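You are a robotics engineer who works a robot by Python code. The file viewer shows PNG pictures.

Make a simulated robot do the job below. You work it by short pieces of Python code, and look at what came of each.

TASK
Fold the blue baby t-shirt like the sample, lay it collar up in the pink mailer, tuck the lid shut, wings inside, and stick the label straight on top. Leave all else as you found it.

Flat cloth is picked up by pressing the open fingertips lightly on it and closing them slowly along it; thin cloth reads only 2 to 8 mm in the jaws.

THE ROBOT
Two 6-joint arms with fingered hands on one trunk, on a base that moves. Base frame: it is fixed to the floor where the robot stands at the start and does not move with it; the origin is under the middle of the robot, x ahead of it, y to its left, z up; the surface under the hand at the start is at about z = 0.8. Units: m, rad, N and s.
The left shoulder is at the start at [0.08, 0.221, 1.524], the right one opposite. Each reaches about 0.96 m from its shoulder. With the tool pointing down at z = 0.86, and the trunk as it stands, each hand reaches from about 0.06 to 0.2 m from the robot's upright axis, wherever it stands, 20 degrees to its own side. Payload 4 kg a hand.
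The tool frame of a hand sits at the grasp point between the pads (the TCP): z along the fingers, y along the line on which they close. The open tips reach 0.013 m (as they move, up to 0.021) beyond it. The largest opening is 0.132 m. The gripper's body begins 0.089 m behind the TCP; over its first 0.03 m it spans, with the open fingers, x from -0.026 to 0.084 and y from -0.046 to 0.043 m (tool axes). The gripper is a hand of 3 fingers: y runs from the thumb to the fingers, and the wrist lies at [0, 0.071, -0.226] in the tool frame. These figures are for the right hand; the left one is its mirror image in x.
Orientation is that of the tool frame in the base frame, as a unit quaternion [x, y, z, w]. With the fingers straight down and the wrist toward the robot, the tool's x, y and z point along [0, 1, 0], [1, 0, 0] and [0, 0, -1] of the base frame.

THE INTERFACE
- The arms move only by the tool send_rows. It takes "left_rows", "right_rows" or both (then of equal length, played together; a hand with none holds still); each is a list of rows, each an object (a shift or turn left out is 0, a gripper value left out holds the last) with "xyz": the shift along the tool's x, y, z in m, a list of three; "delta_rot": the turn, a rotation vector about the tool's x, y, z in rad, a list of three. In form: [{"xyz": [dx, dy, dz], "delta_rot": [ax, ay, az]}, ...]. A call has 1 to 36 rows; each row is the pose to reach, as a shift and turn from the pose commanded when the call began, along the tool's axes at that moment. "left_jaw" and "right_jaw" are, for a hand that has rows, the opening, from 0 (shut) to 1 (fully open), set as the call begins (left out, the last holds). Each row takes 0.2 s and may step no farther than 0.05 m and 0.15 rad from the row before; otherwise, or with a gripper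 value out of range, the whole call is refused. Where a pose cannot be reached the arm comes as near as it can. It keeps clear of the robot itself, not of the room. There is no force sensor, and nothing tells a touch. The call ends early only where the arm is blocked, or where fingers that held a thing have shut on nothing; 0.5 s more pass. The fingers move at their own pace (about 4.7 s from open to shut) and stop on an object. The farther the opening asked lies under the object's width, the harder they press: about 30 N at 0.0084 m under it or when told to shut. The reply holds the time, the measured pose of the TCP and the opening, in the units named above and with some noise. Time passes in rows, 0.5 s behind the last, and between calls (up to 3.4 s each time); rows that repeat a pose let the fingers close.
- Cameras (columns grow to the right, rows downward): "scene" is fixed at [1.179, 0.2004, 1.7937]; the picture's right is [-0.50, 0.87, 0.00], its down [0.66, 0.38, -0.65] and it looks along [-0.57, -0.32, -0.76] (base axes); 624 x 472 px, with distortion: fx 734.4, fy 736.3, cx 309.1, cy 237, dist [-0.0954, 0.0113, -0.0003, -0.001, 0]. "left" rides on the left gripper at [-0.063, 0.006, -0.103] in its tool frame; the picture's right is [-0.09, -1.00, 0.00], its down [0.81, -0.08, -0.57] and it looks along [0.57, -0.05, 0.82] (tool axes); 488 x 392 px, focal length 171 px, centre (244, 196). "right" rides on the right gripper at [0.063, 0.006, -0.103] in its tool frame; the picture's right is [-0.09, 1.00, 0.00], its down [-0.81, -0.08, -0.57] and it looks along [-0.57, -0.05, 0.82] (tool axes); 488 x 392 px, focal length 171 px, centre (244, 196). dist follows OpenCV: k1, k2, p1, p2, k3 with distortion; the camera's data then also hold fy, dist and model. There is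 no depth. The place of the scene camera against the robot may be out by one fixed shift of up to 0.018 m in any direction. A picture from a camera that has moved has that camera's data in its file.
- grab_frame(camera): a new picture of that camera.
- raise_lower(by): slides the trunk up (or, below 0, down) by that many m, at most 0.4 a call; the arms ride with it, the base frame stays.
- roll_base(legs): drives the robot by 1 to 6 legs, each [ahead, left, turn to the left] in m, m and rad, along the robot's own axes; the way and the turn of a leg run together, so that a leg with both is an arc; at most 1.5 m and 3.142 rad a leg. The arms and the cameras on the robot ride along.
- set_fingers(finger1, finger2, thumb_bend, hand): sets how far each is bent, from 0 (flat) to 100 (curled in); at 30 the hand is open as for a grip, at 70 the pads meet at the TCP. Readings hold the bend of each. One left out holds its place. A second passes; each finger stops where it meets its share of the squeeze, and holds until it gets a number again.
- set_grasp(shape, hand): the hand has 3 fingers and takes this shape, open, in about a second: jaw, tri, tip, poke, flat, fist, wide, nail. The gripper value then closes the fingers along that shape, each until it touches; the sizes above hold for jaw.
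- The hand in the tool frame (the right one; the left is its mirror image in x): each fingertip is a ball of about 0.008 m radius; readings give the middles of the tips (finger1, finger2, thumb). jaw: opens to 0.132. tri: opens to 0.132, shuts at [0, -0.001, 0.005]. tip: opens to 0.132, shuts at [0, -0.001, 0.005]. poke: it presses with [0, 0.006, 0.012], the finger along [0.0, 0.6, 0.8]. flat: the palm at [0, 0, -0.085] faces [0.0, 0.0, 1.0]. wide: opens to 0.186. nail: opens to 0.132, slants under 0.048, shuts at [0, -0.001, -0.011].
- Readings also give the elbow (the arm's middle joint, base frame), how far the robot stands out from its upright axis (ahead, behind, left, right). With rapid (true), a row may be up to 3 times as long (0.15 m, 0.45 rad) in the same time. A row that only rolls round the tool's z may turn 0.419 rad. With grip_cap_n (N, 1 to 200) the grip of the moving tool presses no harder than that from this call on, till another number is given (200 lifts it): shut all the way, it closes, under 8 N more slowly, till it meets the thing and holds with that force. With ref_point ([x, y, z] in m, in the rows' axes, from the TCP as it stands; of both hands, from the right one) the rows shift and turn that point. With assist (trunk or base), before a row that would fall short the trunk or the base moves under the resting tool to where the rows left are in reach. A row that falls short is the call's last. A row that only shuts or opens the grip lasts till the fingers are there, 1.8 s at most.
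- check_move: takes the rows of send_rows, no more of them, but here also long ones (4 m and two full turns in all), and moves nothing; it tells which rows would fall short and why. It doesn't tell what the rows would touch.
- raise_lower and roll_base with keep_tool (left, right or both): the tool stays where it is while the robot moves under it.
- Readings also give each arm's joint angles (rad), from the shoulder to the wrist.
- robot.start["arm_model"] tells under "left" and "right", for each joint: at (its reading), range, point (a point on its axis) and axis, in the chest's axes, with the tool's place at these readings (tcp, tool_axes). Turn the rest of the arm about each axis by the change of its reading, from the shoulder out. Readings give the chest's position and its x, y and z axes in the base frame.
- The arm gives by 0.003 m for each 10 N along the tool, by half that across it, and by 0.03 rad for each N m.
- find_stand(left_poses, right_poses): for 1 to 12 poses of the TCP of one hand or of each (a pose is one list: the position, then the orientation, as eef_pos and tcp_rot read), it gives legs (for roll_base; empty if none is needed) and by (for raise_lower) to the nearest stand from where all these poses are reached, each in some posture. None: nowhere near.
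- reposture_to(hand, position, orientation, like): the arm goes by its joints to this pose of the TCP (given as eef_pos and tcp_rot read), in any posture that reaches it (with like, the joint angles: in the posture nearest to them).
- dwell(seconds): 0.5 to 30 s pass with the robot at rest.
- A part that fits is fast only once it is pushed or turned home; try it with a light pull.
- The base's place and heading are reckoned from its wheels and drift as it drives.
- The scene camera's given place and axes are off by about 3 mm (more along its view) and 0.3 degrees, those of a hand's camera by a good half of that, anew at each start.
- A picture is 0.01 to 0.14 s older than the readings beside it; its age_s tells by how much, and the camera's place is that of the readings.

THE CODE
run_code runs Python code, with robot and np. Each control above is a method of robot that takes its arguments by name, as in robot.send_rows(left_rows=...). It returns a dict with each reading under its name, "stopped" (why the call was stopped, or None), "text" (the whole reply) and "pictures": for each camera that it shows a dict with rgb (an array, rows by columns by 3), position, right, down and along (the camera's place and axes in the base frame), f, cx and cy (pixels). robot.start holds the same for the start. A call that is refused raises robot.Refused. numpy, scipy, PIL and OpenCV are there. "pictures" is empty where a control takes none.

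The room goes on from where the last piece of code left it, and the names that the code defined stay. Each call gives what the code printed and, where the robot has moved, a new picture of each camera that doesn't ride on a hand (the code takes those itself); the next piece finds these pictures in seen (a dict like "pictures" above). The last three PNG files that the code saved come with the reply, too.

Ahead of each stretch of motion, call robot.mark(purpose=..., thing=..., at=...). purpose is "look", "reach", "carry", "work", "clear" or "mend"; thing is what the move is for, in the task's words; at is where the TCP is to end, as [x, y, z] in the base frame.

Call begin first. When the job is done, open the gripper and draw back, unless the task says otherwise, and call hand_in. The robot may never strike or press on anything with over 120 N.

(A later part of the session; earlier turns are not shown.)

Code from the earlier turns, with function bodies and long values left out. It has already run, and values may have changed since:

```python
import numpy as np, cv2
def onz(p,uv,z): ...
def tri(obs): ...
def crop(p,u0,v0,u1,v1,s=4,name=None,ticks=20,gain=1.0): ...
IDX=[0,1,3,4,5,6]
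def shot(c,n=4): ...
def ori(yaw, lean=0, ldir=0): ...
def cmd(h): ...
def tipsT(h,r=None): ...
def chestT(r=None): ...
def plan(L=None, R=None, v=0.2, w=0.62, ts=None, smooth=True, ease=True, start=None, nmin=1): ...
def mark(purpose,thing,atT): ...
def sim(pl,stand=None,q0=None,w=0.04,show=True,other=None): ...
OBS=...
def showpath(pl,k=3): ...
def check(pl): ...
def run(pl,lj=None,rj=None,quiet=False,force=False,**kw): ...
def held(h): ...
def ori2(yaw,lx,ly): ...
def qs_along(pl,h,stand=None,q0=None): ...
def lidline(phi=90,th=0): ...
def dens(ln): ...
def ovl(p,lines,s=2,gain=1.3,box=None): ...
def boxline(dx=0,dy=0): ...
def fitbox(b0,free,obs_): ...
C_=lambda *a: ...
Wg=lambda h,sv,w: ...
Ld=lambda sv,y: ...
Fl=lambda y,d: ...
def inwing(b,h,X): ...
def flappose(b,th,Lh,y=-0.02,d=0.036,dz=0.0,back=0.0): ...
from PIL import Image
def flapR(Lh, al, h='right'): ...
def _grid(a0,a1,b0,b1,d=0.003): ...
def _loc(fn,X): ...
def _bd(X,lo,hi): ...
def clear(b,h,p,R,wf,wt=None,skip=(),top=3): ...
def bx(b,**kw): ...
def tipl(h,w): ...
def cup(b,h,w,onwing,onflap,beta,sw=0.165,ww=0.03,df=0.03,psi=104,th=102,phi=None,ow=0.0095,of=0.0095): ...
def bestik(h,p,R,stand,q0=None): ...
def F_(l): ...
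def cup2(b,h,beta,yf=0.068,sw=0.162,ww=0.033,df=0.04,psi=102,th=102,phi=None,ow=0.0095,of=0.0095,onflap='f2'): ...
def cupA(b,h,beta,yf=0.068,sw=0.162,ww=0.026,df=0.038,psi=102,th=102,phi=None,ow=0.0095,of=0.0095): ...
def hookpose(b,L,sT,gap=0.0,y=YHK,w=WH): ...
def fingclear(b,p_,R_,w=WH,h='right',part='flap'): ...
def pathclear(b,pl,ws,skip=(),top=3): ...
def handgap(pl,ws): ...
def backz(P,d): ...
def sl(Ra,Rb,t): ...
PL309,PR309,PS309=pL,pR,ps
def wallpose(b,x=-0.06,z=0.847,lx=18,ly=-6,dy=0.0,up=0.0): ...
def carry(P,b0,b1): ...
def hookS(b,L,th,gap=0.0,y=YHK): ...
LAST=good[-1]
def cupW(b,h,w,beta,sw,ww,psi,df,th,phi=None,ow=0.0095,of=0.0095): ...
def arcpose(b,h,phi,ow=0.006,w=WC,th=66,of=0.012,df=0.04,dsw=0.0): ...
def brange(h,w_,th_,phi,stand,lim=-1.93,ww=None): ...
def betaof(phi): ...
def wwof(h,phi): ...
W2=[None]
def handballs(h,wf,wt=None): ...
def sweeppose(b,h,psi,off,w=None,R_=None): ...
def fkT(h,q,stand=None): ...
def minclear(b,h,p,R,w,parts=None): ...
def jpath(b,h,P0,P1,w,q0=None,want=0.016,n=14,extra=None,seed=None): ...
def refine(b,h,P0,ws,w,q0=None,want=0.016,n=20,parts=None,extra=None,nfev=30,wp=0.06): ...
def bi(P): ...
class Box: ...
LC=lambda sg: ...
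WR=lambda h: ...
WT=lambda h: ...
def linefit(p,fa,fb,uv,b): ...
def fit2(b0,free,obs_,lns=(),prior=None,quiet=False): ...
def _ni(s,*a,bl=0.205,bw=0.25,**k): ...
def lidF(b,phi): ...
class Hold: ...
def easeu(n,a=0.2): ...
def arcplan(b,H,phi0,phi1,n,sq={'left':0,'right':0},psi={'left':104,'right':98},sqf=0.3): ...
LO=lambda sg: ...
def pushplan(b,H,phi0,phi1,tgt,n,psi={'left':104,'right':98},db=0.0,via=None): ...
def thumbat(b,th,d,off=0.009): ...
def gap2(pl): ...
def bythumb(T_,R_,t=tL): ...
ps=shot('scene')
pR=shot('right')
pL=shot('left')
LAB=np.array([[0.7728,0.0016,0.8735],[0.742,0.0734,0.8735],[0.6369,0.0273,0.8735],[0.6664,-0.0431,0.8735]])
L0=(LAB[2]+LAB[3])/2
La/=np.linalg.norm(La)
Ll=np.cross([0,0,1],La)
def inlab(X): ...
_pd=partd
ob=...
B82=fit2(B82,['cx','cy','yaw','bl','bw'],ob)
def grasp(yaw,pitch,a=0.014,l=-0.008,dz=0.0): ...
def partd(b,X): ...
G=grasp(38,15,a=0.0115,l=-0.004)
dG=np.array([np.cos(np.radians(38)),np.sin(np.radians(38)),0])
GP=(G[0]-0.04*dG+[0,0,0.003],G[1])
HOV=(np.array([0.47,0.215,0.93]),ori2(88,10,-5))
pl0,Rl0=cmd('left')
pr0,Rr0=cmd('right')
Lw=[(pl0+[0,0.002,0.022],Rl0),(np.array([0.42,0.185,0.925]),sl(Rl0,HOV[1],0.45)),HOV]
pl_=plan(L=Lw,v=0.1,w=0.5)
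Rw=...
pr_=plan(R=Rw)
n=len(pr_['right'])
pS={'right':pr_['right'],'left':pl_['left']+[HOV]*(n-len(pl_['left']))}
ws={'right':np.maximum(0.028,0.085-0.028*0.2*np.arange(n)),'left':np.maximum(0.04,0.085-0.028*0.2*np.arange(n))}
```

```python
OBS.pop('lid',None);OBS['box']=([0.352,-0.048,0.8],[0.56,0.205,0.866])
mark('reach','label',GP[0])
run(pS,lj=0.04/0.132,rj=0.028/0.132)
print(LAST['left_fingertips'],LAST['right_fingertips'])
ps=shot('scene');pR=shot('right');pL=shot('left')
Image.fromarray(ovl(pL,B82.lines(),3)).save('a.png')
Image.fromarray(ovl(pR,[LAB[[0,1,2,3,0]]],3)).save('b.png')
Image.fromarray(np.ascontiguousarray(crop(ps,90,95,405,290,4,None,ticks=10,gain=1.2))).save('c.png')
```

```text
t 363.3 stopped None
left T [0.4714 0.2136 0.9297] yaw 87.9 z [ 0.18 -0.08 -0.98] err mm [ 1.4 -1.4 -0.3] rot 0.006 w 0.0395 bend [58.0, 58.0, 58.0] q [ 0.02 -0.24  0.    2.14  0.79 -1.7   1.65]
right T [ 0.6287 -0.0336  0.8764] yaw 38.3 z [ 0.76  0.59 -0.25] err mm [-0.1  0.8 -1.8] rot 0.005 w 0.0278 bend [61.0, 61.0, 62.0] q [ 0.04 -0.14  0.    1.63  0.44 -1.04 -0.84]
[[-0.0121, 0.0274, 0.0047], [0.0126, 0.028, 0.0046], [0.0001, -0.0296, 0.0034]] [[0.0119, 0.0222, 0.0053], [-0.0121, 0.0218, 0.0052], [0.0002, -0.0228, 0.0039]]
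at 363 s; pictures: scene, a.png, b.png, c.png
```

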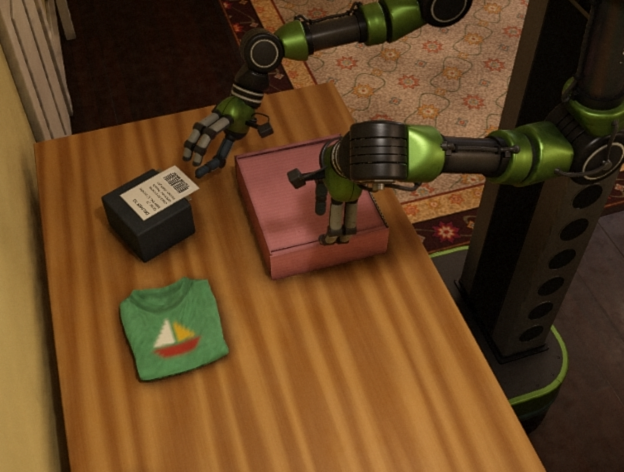

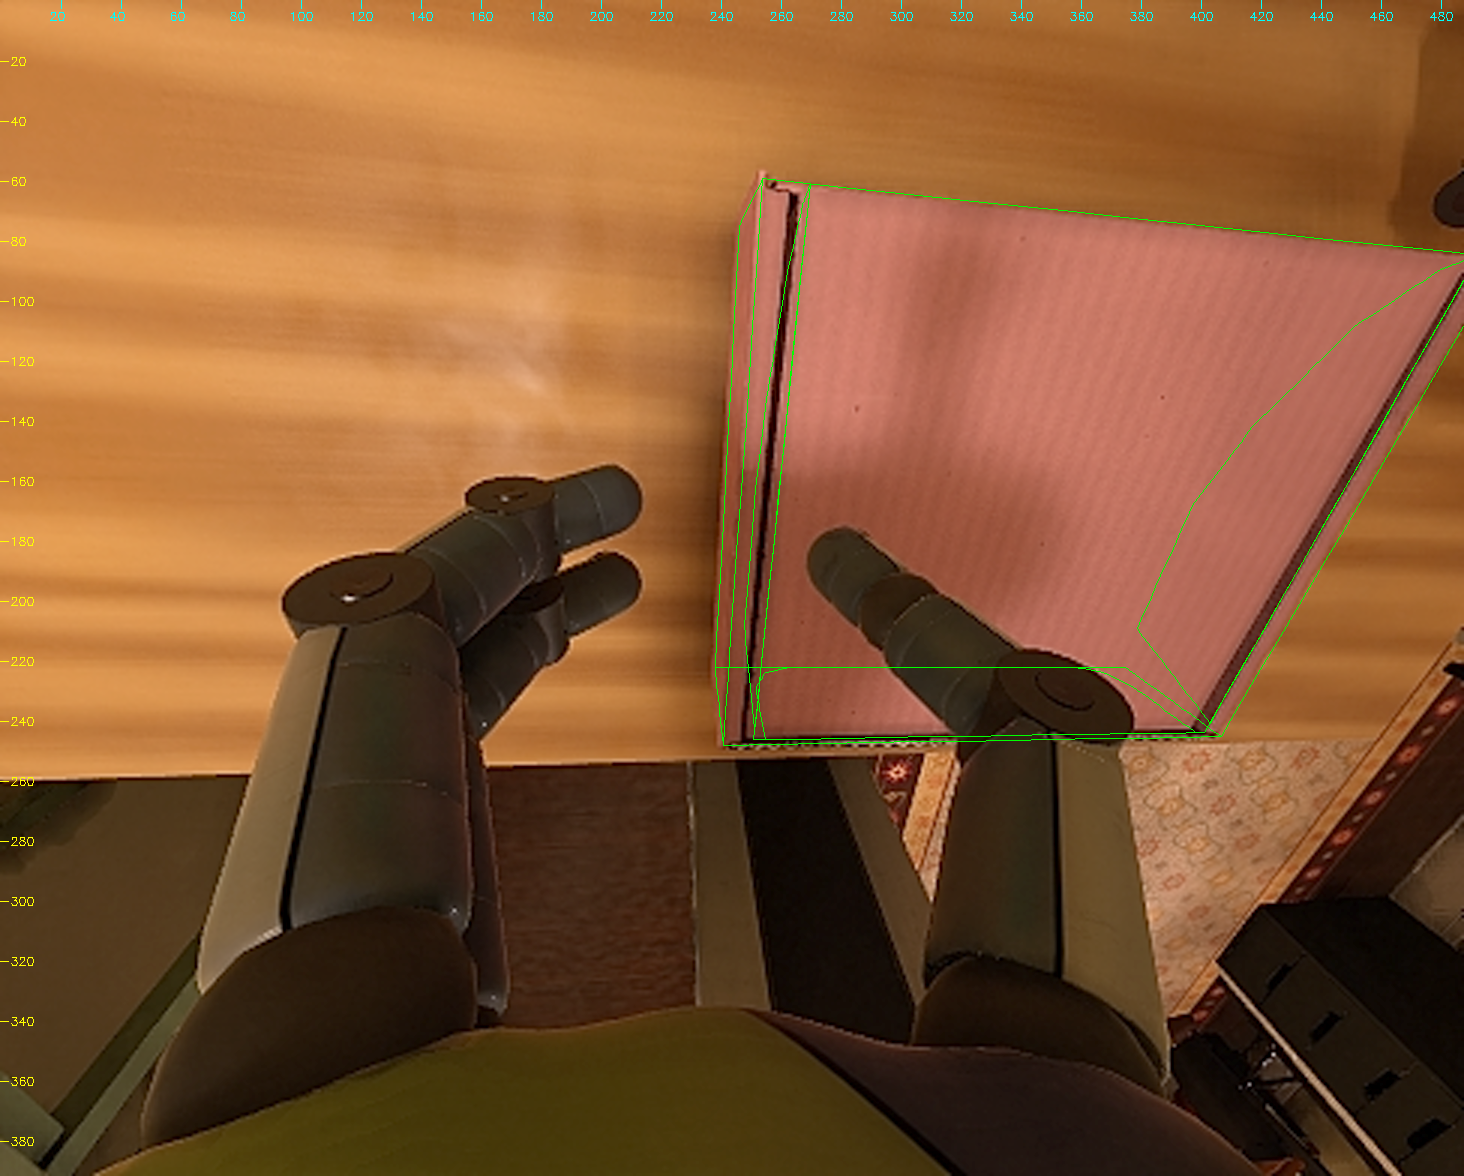

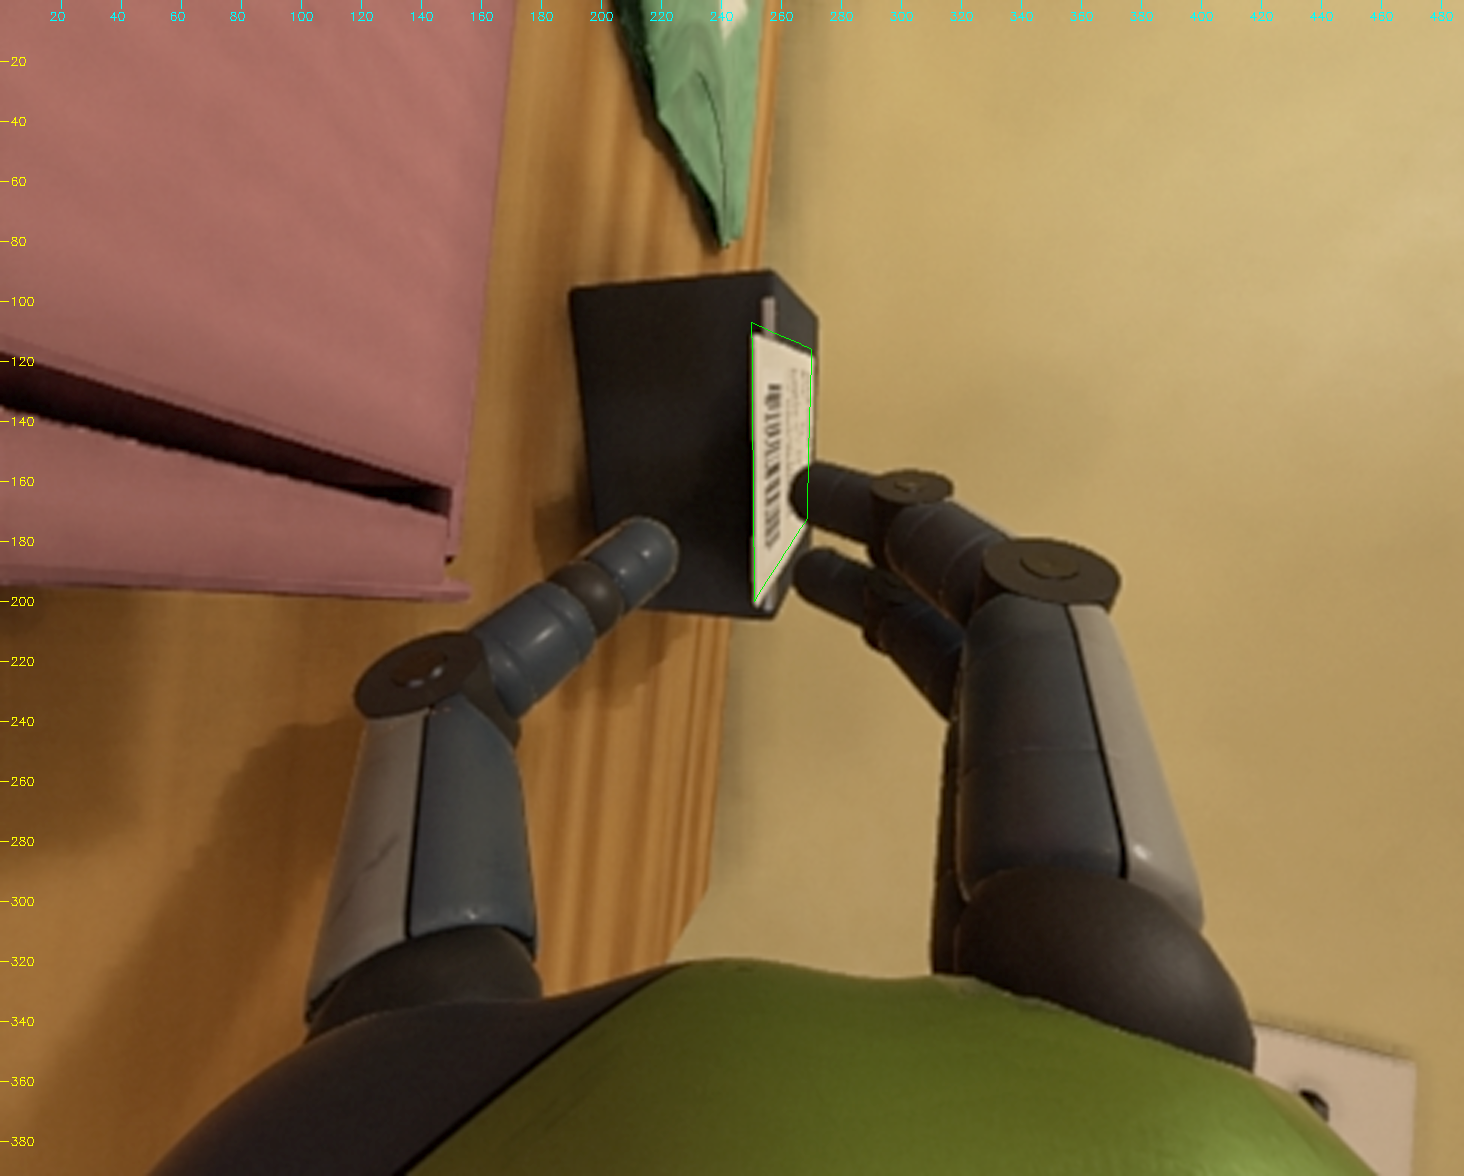

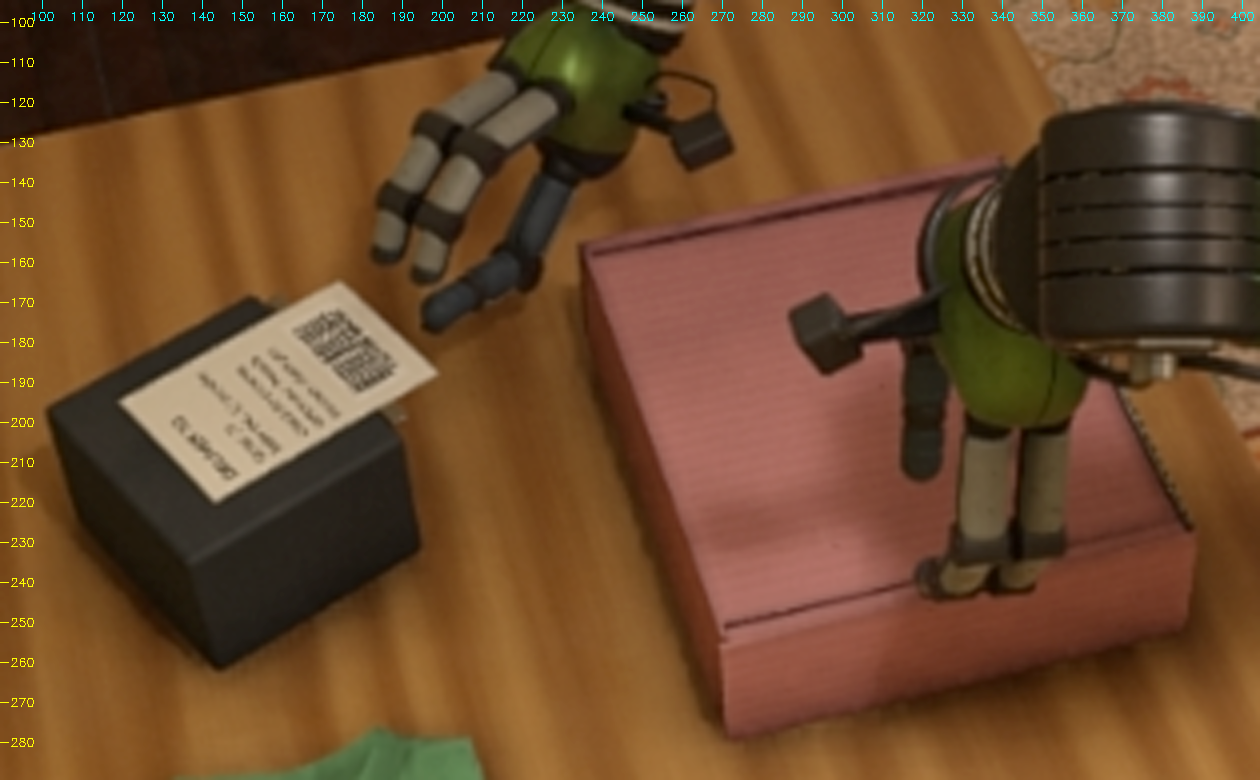

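```python
G=grasp(38,15,a=0.0115,l=-0.005,dz=0.0008)
mark('reach','label',G[0])
run(plan(R=[G],v=0.07))
pR=shot('right');Image.fromarray(ovl(pR,[LAB[[0,1,2,3,0]]],5,1.3,(150,60,350,260))).save('a.png')
print(inlab(np.array(tipsT('right'))).round(4))
```

```text
t 364.7 stopped None
left T [0.4712 0.2136 0.9298] yaw 87.9 z [ 0.18 -0.08 -0.98] err mm [ 1.2 -1.4 -0.2] rot 0.006 w 0.0395 bend [58.0, 58.0, 58.0] q [ 0.02 -0.24  0.    2.14  0.79 -1.7   1.65]
right T [ 0.6598 -0.0102  0.8744] yaw 37.9 z [ 0.77  0.59 -0.25] err mm [-0.9  0.5 -1.6] rot 0.008 w 0.0278 bend [61.0, 61.0, 62.0] q [-0.03 -0.06  0.    1.54  0.41 -1.   -0.77]
[[ 0.014   0.0089  0.021 ]
 [ 0.0199 -0.0144  0.0207]
 [ 0.0046 -0.0056 -0.0221]]
at 365 s; pictures: scene, a.png
```

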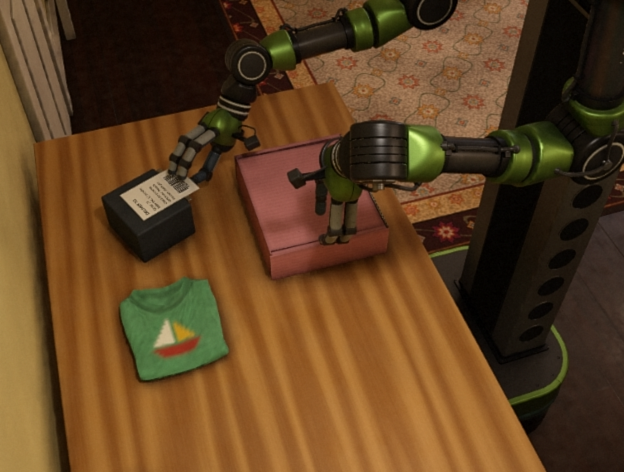

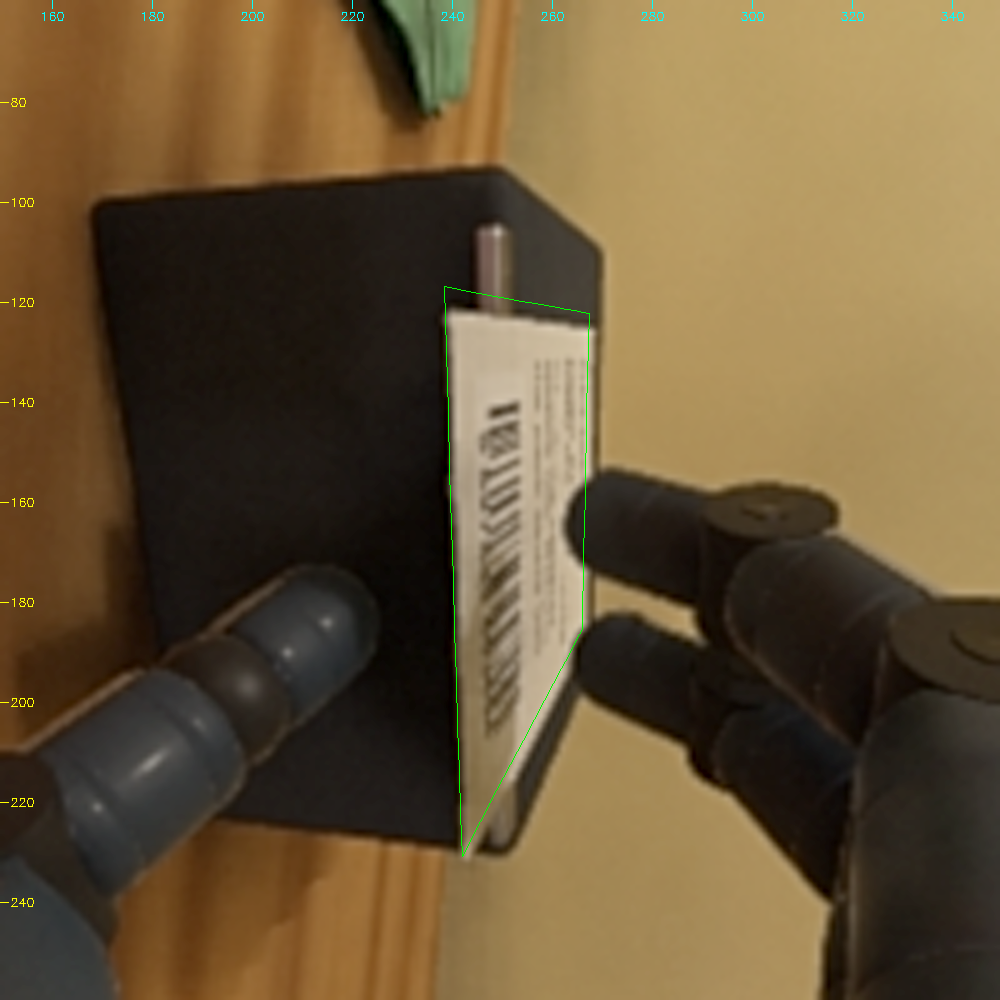

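```python
G2=(G[0]+0.0025*La+[0,0,0.0005],G[1])
mark('reach','label',G2[0])
run({'right':[(G[0]*0.5+G2[0]*0.5,G[1])]+[G2]*5},rj=0.0,grip_cap_n=15)
print(held('right'),inlab(np.array(tipsT('right'))).round(4))
pR=shot('right');ps=shot('scene')
Image.fromarray(ovl(pR,[LAB[[0,1,2,3,0]]],5,1.3,(150,60,350,260))).save('a.png')
Image.fromarray(ovl(ps,[LAB[[0,1,2,3,0]]],8,1.4,(90,120,240,270))).save('b.png')
```

```text
t 366.5 stopped None
left T [0.4713 0.2138 0.9297] yaw 87.9 z [ 0.18 -0.08 -0.98] err mm [ 1.3 -1.2 -0.3] rot 0.006 w 0.0395 bend [58.0, 58.0, 58.0] q [ 0.02 -0.24  0.    2.14  0.79 -1.7   1.65]
right T [ 0.6627 -0.0086  0.876 ] yaw 38.0 z [ 0.76  0.59 -0.25] err mm [-0.3  1.1 -0.5] rot 0.008 w 0.0 bend [70.0, 70.0, 72.0] q [-0.04 -0.05  0.    1.54  0.42 -1.   -0.77]
0.0133 [[ 0.0136  0.0083  0.0071]
 [ 0.0195 -0.0146  0.0075]
 [ 0.0115 -0.0048 -0.005 ]]
at 367 s; pictures: scene, a.png, b.png
```

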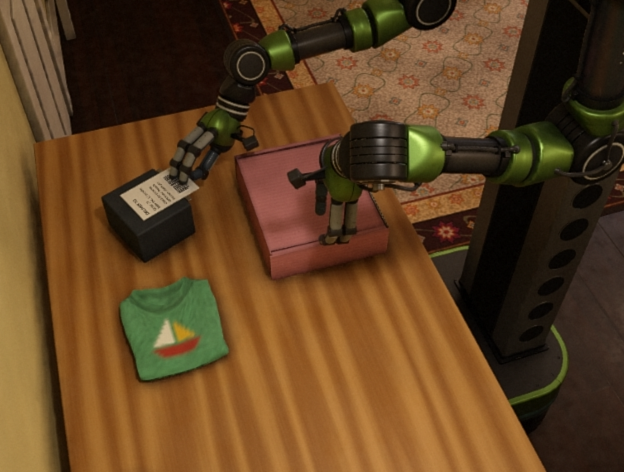

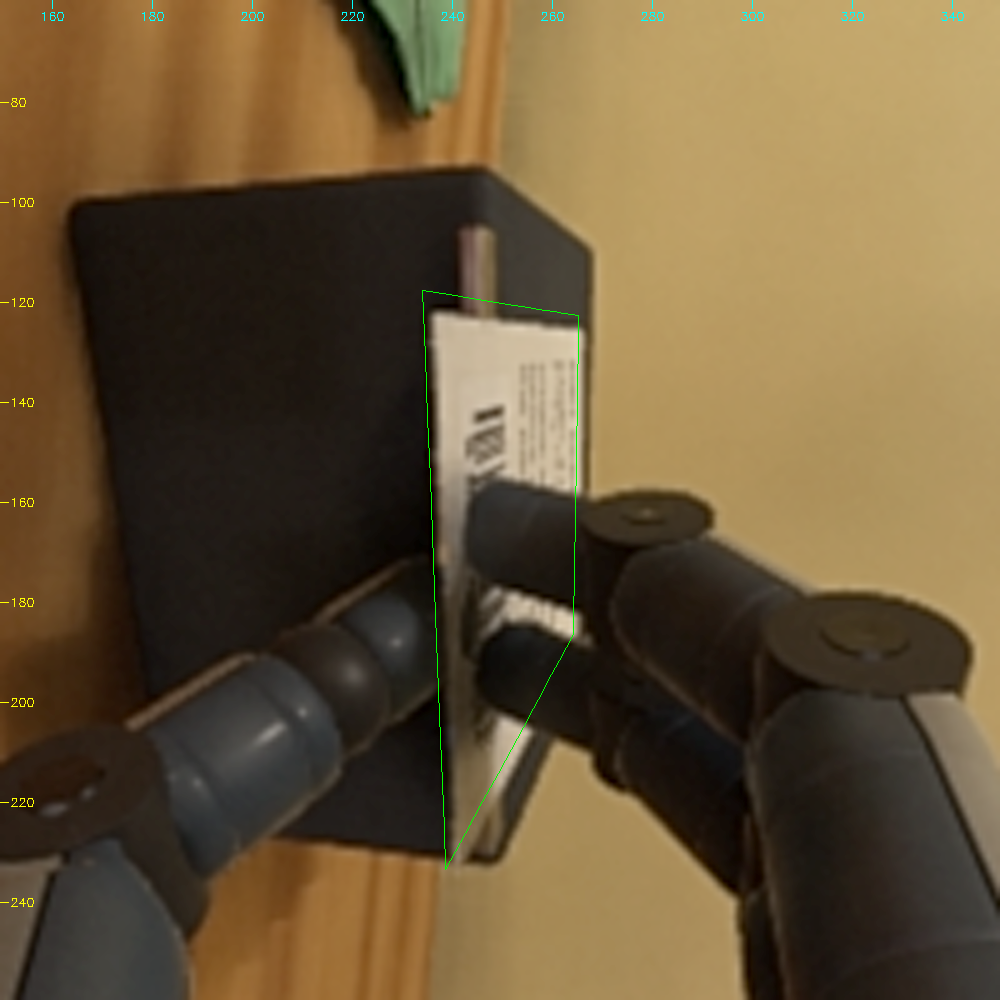

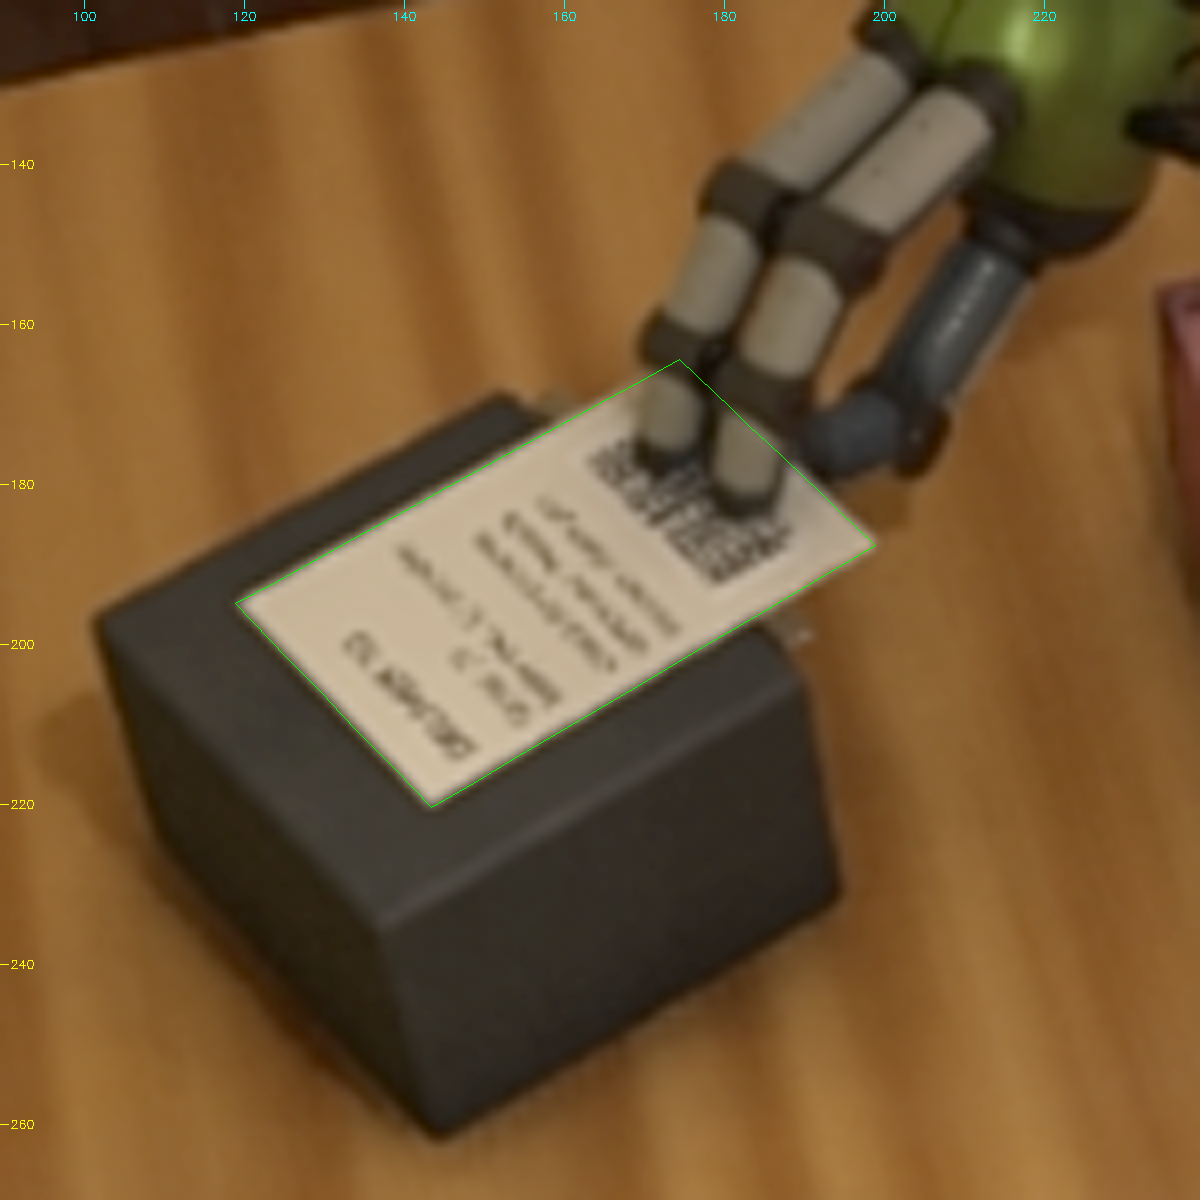

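```python
p0,R0_=cmd('right')
Rw=[(p0-0.008*La+[0,0,0.009],R0_),(p0-0.025*La+[0,0,0.04],R0_)]
mark('carry','label',Rw[-1][0])
run(plan(R=Rw,v=0.045))
print(held('right'))
pR=shot('right');ps=shot('scene');pL=shot('left')
LT=G2[1].inv().apply(LAB-G2[0])
def labw(P): return P[0]+P[1].apply(LT)
X=labw(cmd('right'))
Image.fromarray(ovl(pR,[X[[0,1,2,3,0]]],5,1.3,(130,60,330,260))).save('a.png')
Image.fromarray(ovl(ps,[X[[0,1,2,3,0]]],8,1.4,(90,110,240,270))).save('b.png')
```

```text
t 368.5 stopped None
left T [0.4714 0.2136 0.9297] yaw 87.9 z [ 0.18 -0.08 -0.98] err mm [ 1.4 -1.4 -0.3] rot 0.006 w 0.0395 bend [58.0, 58.0, 58.0] q [ 0.02 -0.24  0.    2.14  0.79 -1.7   1.65]
right T [ 0.6392 -0.0193  0.9148] yaw 38.0 z [ 0.76  0.59 -0.25] err mm [-0.8  0.3 -1.7] rot 0.005 w 0.0 bend [71.0, 71.0, 73.0] q [-0.01 -0.13  0.    1.73  0.4  -1.12 -0.74]
0.0126
at 369 s; pictures: scene, a.png, b.png
```

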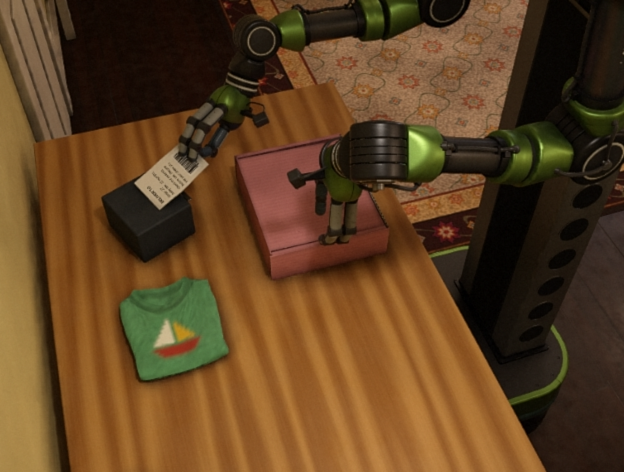

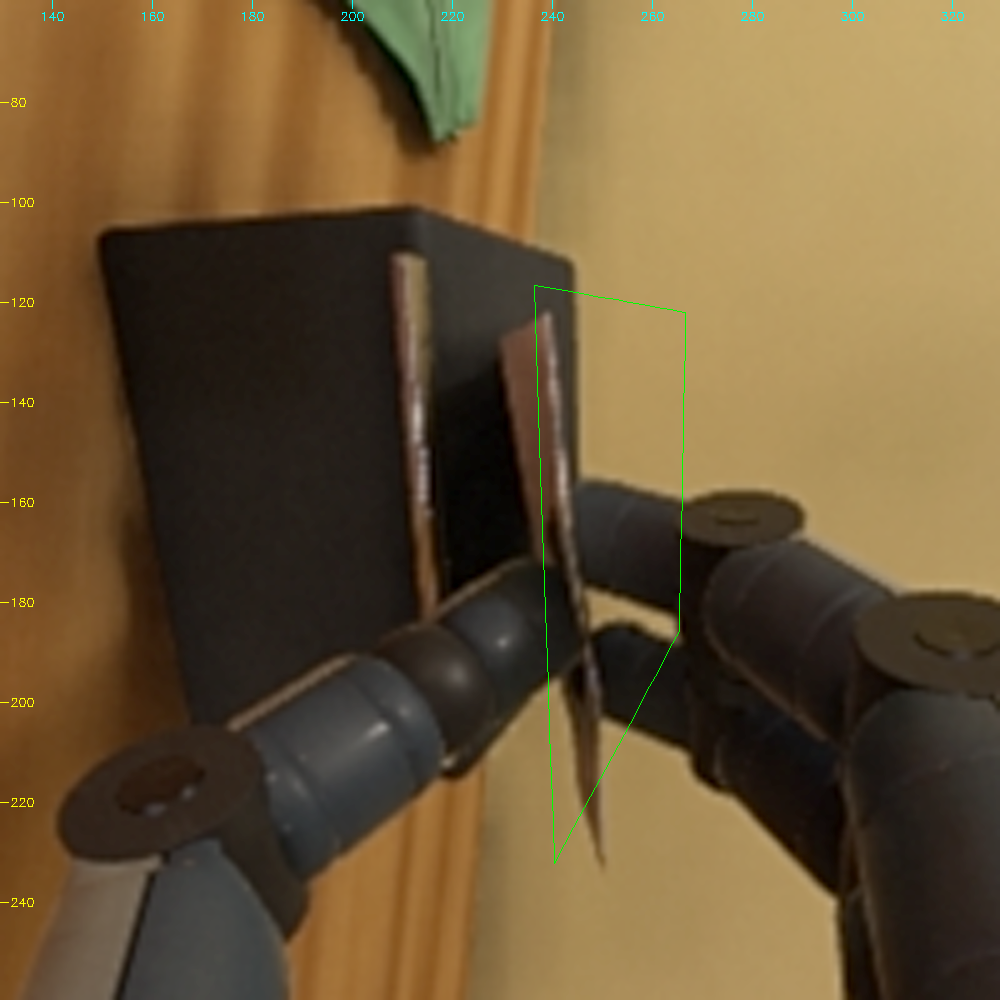

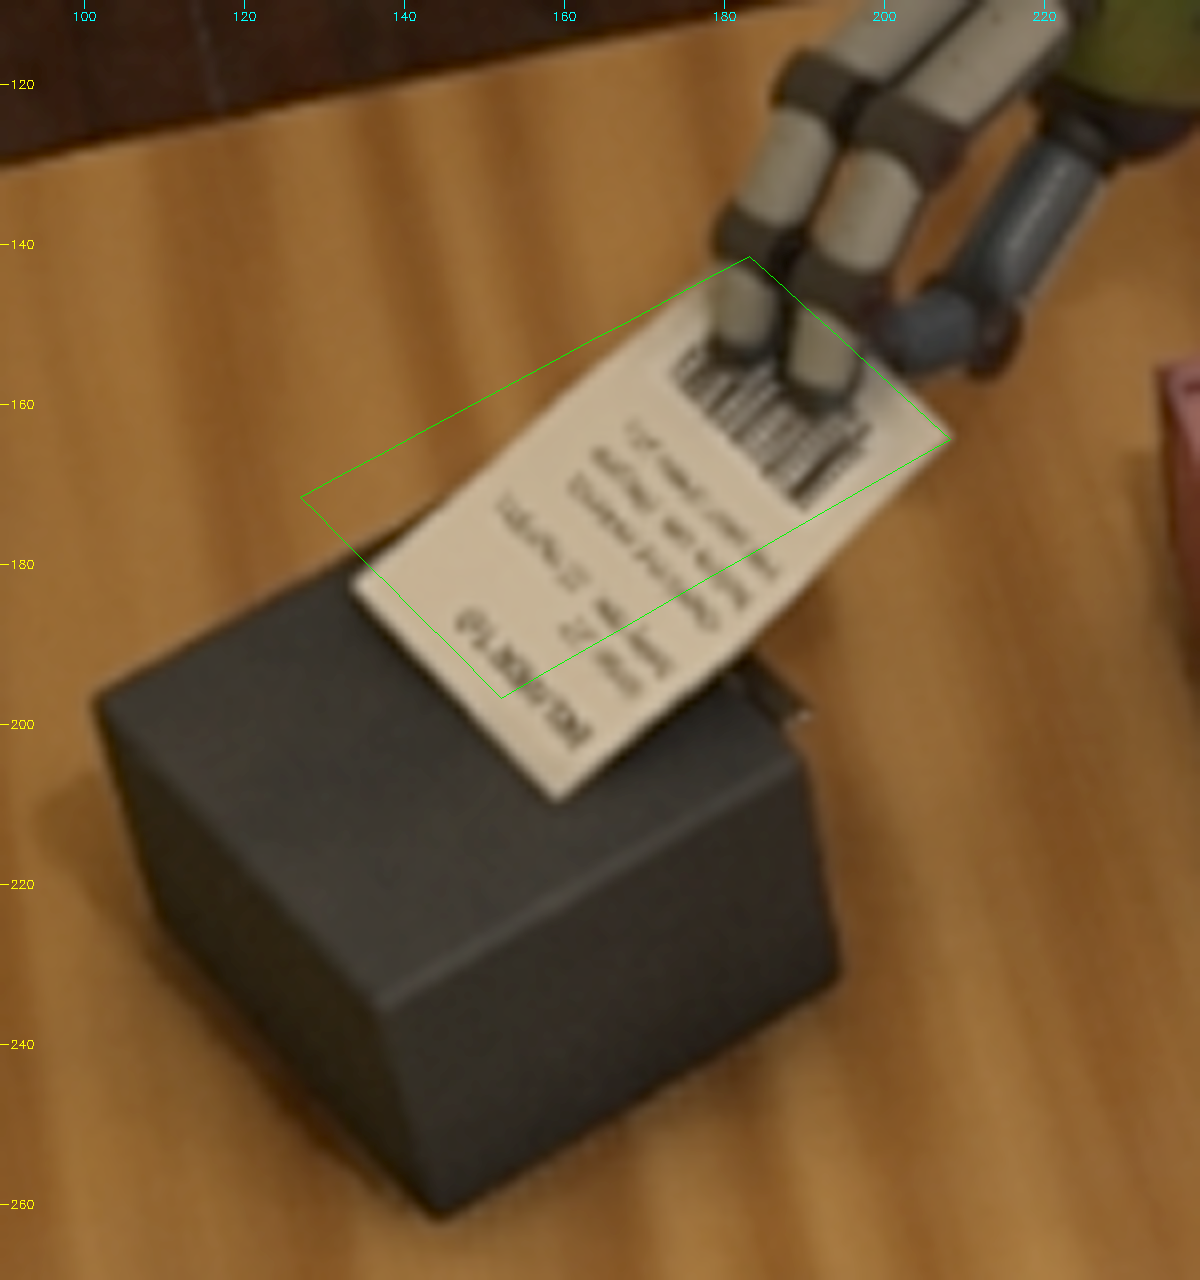

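```python
for nm,o in (('farL',[(ps,(159,209.7)),(pR,(229.5,127.5))]),('nearL',[(ps,(208.2,164)),(pR,(239.5,122))])):
    r_=tri(o);X=r_[0] if isinstance(r_,tuple) else r_;print(nm,inlab(X).round(4),r_)
print(inlab(onz(ps,(133,182.7),0.8735)),inlab(onz(ps,(159,209.7),0.8735)))
p0,R0_=cmd('right')
for pit,z in ((15,0.965),(22,0.965),(28,0.965),(22,0.905),(28,0.905)):
    P_=(np.array([0.42,0.076,z]),ori(14.3,90-pit,14.3));q,e=bestik('right',*P_,chestT(),np.array([-0.5,-0.4,0,2.1,0,-1,0.5]));print(pit,z,q[IDX].round(2),'%.4f'%e)
HV=(np.array([0.425,0.074,0.962]),ori(14.3,90-20,14.3))
Rw=[(p0+[-0.012,0,0.04],R0_),(np.array([0.55,0.01,0.975]),sl(R0_,HV[1],0.4)),HV]
pT=plan(R=Rw,v=0.14);n=len(pT['right']);sim(pT,w=0.0);handgap({'left':[cmd('left')]*n,'right':pT['right']},{'left':0.04,'right':0.0});print(check(pT))
```

```text
farL [[ 0.0807  0.0339 -0.0027]] (array([0.7124284 , 0.05512669, 0.87082947]), array([0.0004, 0.0004]))
nearL [[-0.0247  0.0363  0.0409]] (array([0.61464441, 0.0156997 , 0.91442253]), array([0.0013, 0.0013]))
[[ 8.06195818e-02 -4.84272728e-02  1.11022302e-16]] [[0.0817735 0.035711  0.       ]]
15 0.965 [-1.12 -0.52  2.18 -0.47 -1.26  0.92] 0.0000
22 0.965 [-1.05 -0.49  2.23 -0.35 -1.39  0.81] 0.0000
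28 0.965 [-1.   -0.45  2.25 -0.25 -1.52  0.72] 0.0000
22 0.905 [-1.06 -0.49  2.05 -0.36 -1.23  0.87] 0.0000
28 0.905 [-1.   -0.46  2.08 -0.26 -1.35  0.77] 0.0000
rows 11 {'right-box': (0.039, (0, 'thp')), 'right-block': (0.028, (0, 'thm'))}
  right ikerr 0.0000 min [-1.05 -0.51  1.76 -0.37 -1.34 -0.73] max [-0.   -0.12  2.23  0.39 -1.17  0.81] end [-1.05 -0.5   2.2  -0.37 -1.34  0.81] maxstep 0.22
hand gap 0.067 at 10
True
at 369 s; pictures: scene
```

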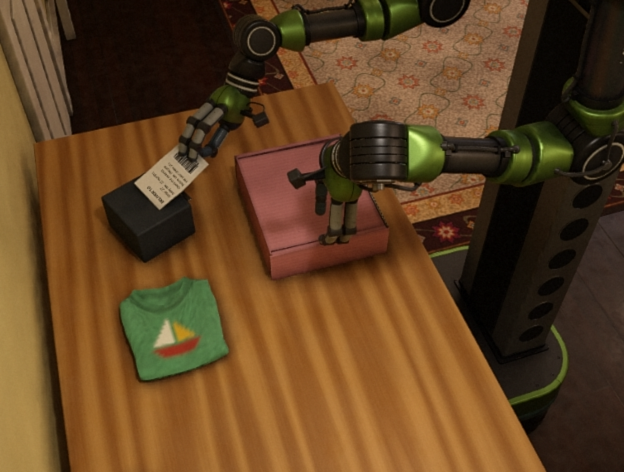

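```python
HV=(np.array([0.425,0.074,0.975]),ori(14.3,90-18,14.3))
Rw=[(p0+[-0.008,0,0.045],R0_),(np.array([0.55,0.01,0.987]),sl(R0_,HV[1],0.4)),HV]
pT=plan(R=Rw,v=0.12)
mark('carry','label',HV[0])
run(pT)
print(held('right'))
pR=shot('right');ps=shot('scene');pL=shot('left')
Image.fromarray(np.ascontiguousarray(crop(pR,0,0,488,392,3,None,ticks=20,gain=1.2))).save('a.png')
Image.fromarray(np.ascontiguousarray(crop(pL,0,0,488,392,3,None,ticks=20,gain=1.2))).save('b.png')
Image.fromarray(np.ascontiguousarray(crop(ps,220,70,420,290,6,None,ticks=10,gain=1.2))).save('c.png')
```

```text
t 371.6 stopped None
left T [0.4711 0.2136 0.9298] yaw 87.9 z [ 0.18 -0.08 -0.98] err mm [ 1.1 -1.4 -0.2] rot 0.006 w 0.0395 bend [58.0, 58.0, 58.0] q [ 0.02 -0.23  0.    2.13  0.79 -1.7   1.65]
right T [0.4244 0.0745 0.9737] yaw 13.7 z [ 0.92  0.24 -0.3 ] err mm [-0.6  0.5 -1.3] rot 0.007 w 0.0 bend [71.0, 71.0, 73.0] q [-1.09 -0.52  0.    2.22 -0.42 -1.33  0.86]
0.0122
at 372 s; pictures: scene, a.png, b.png, c.png
```

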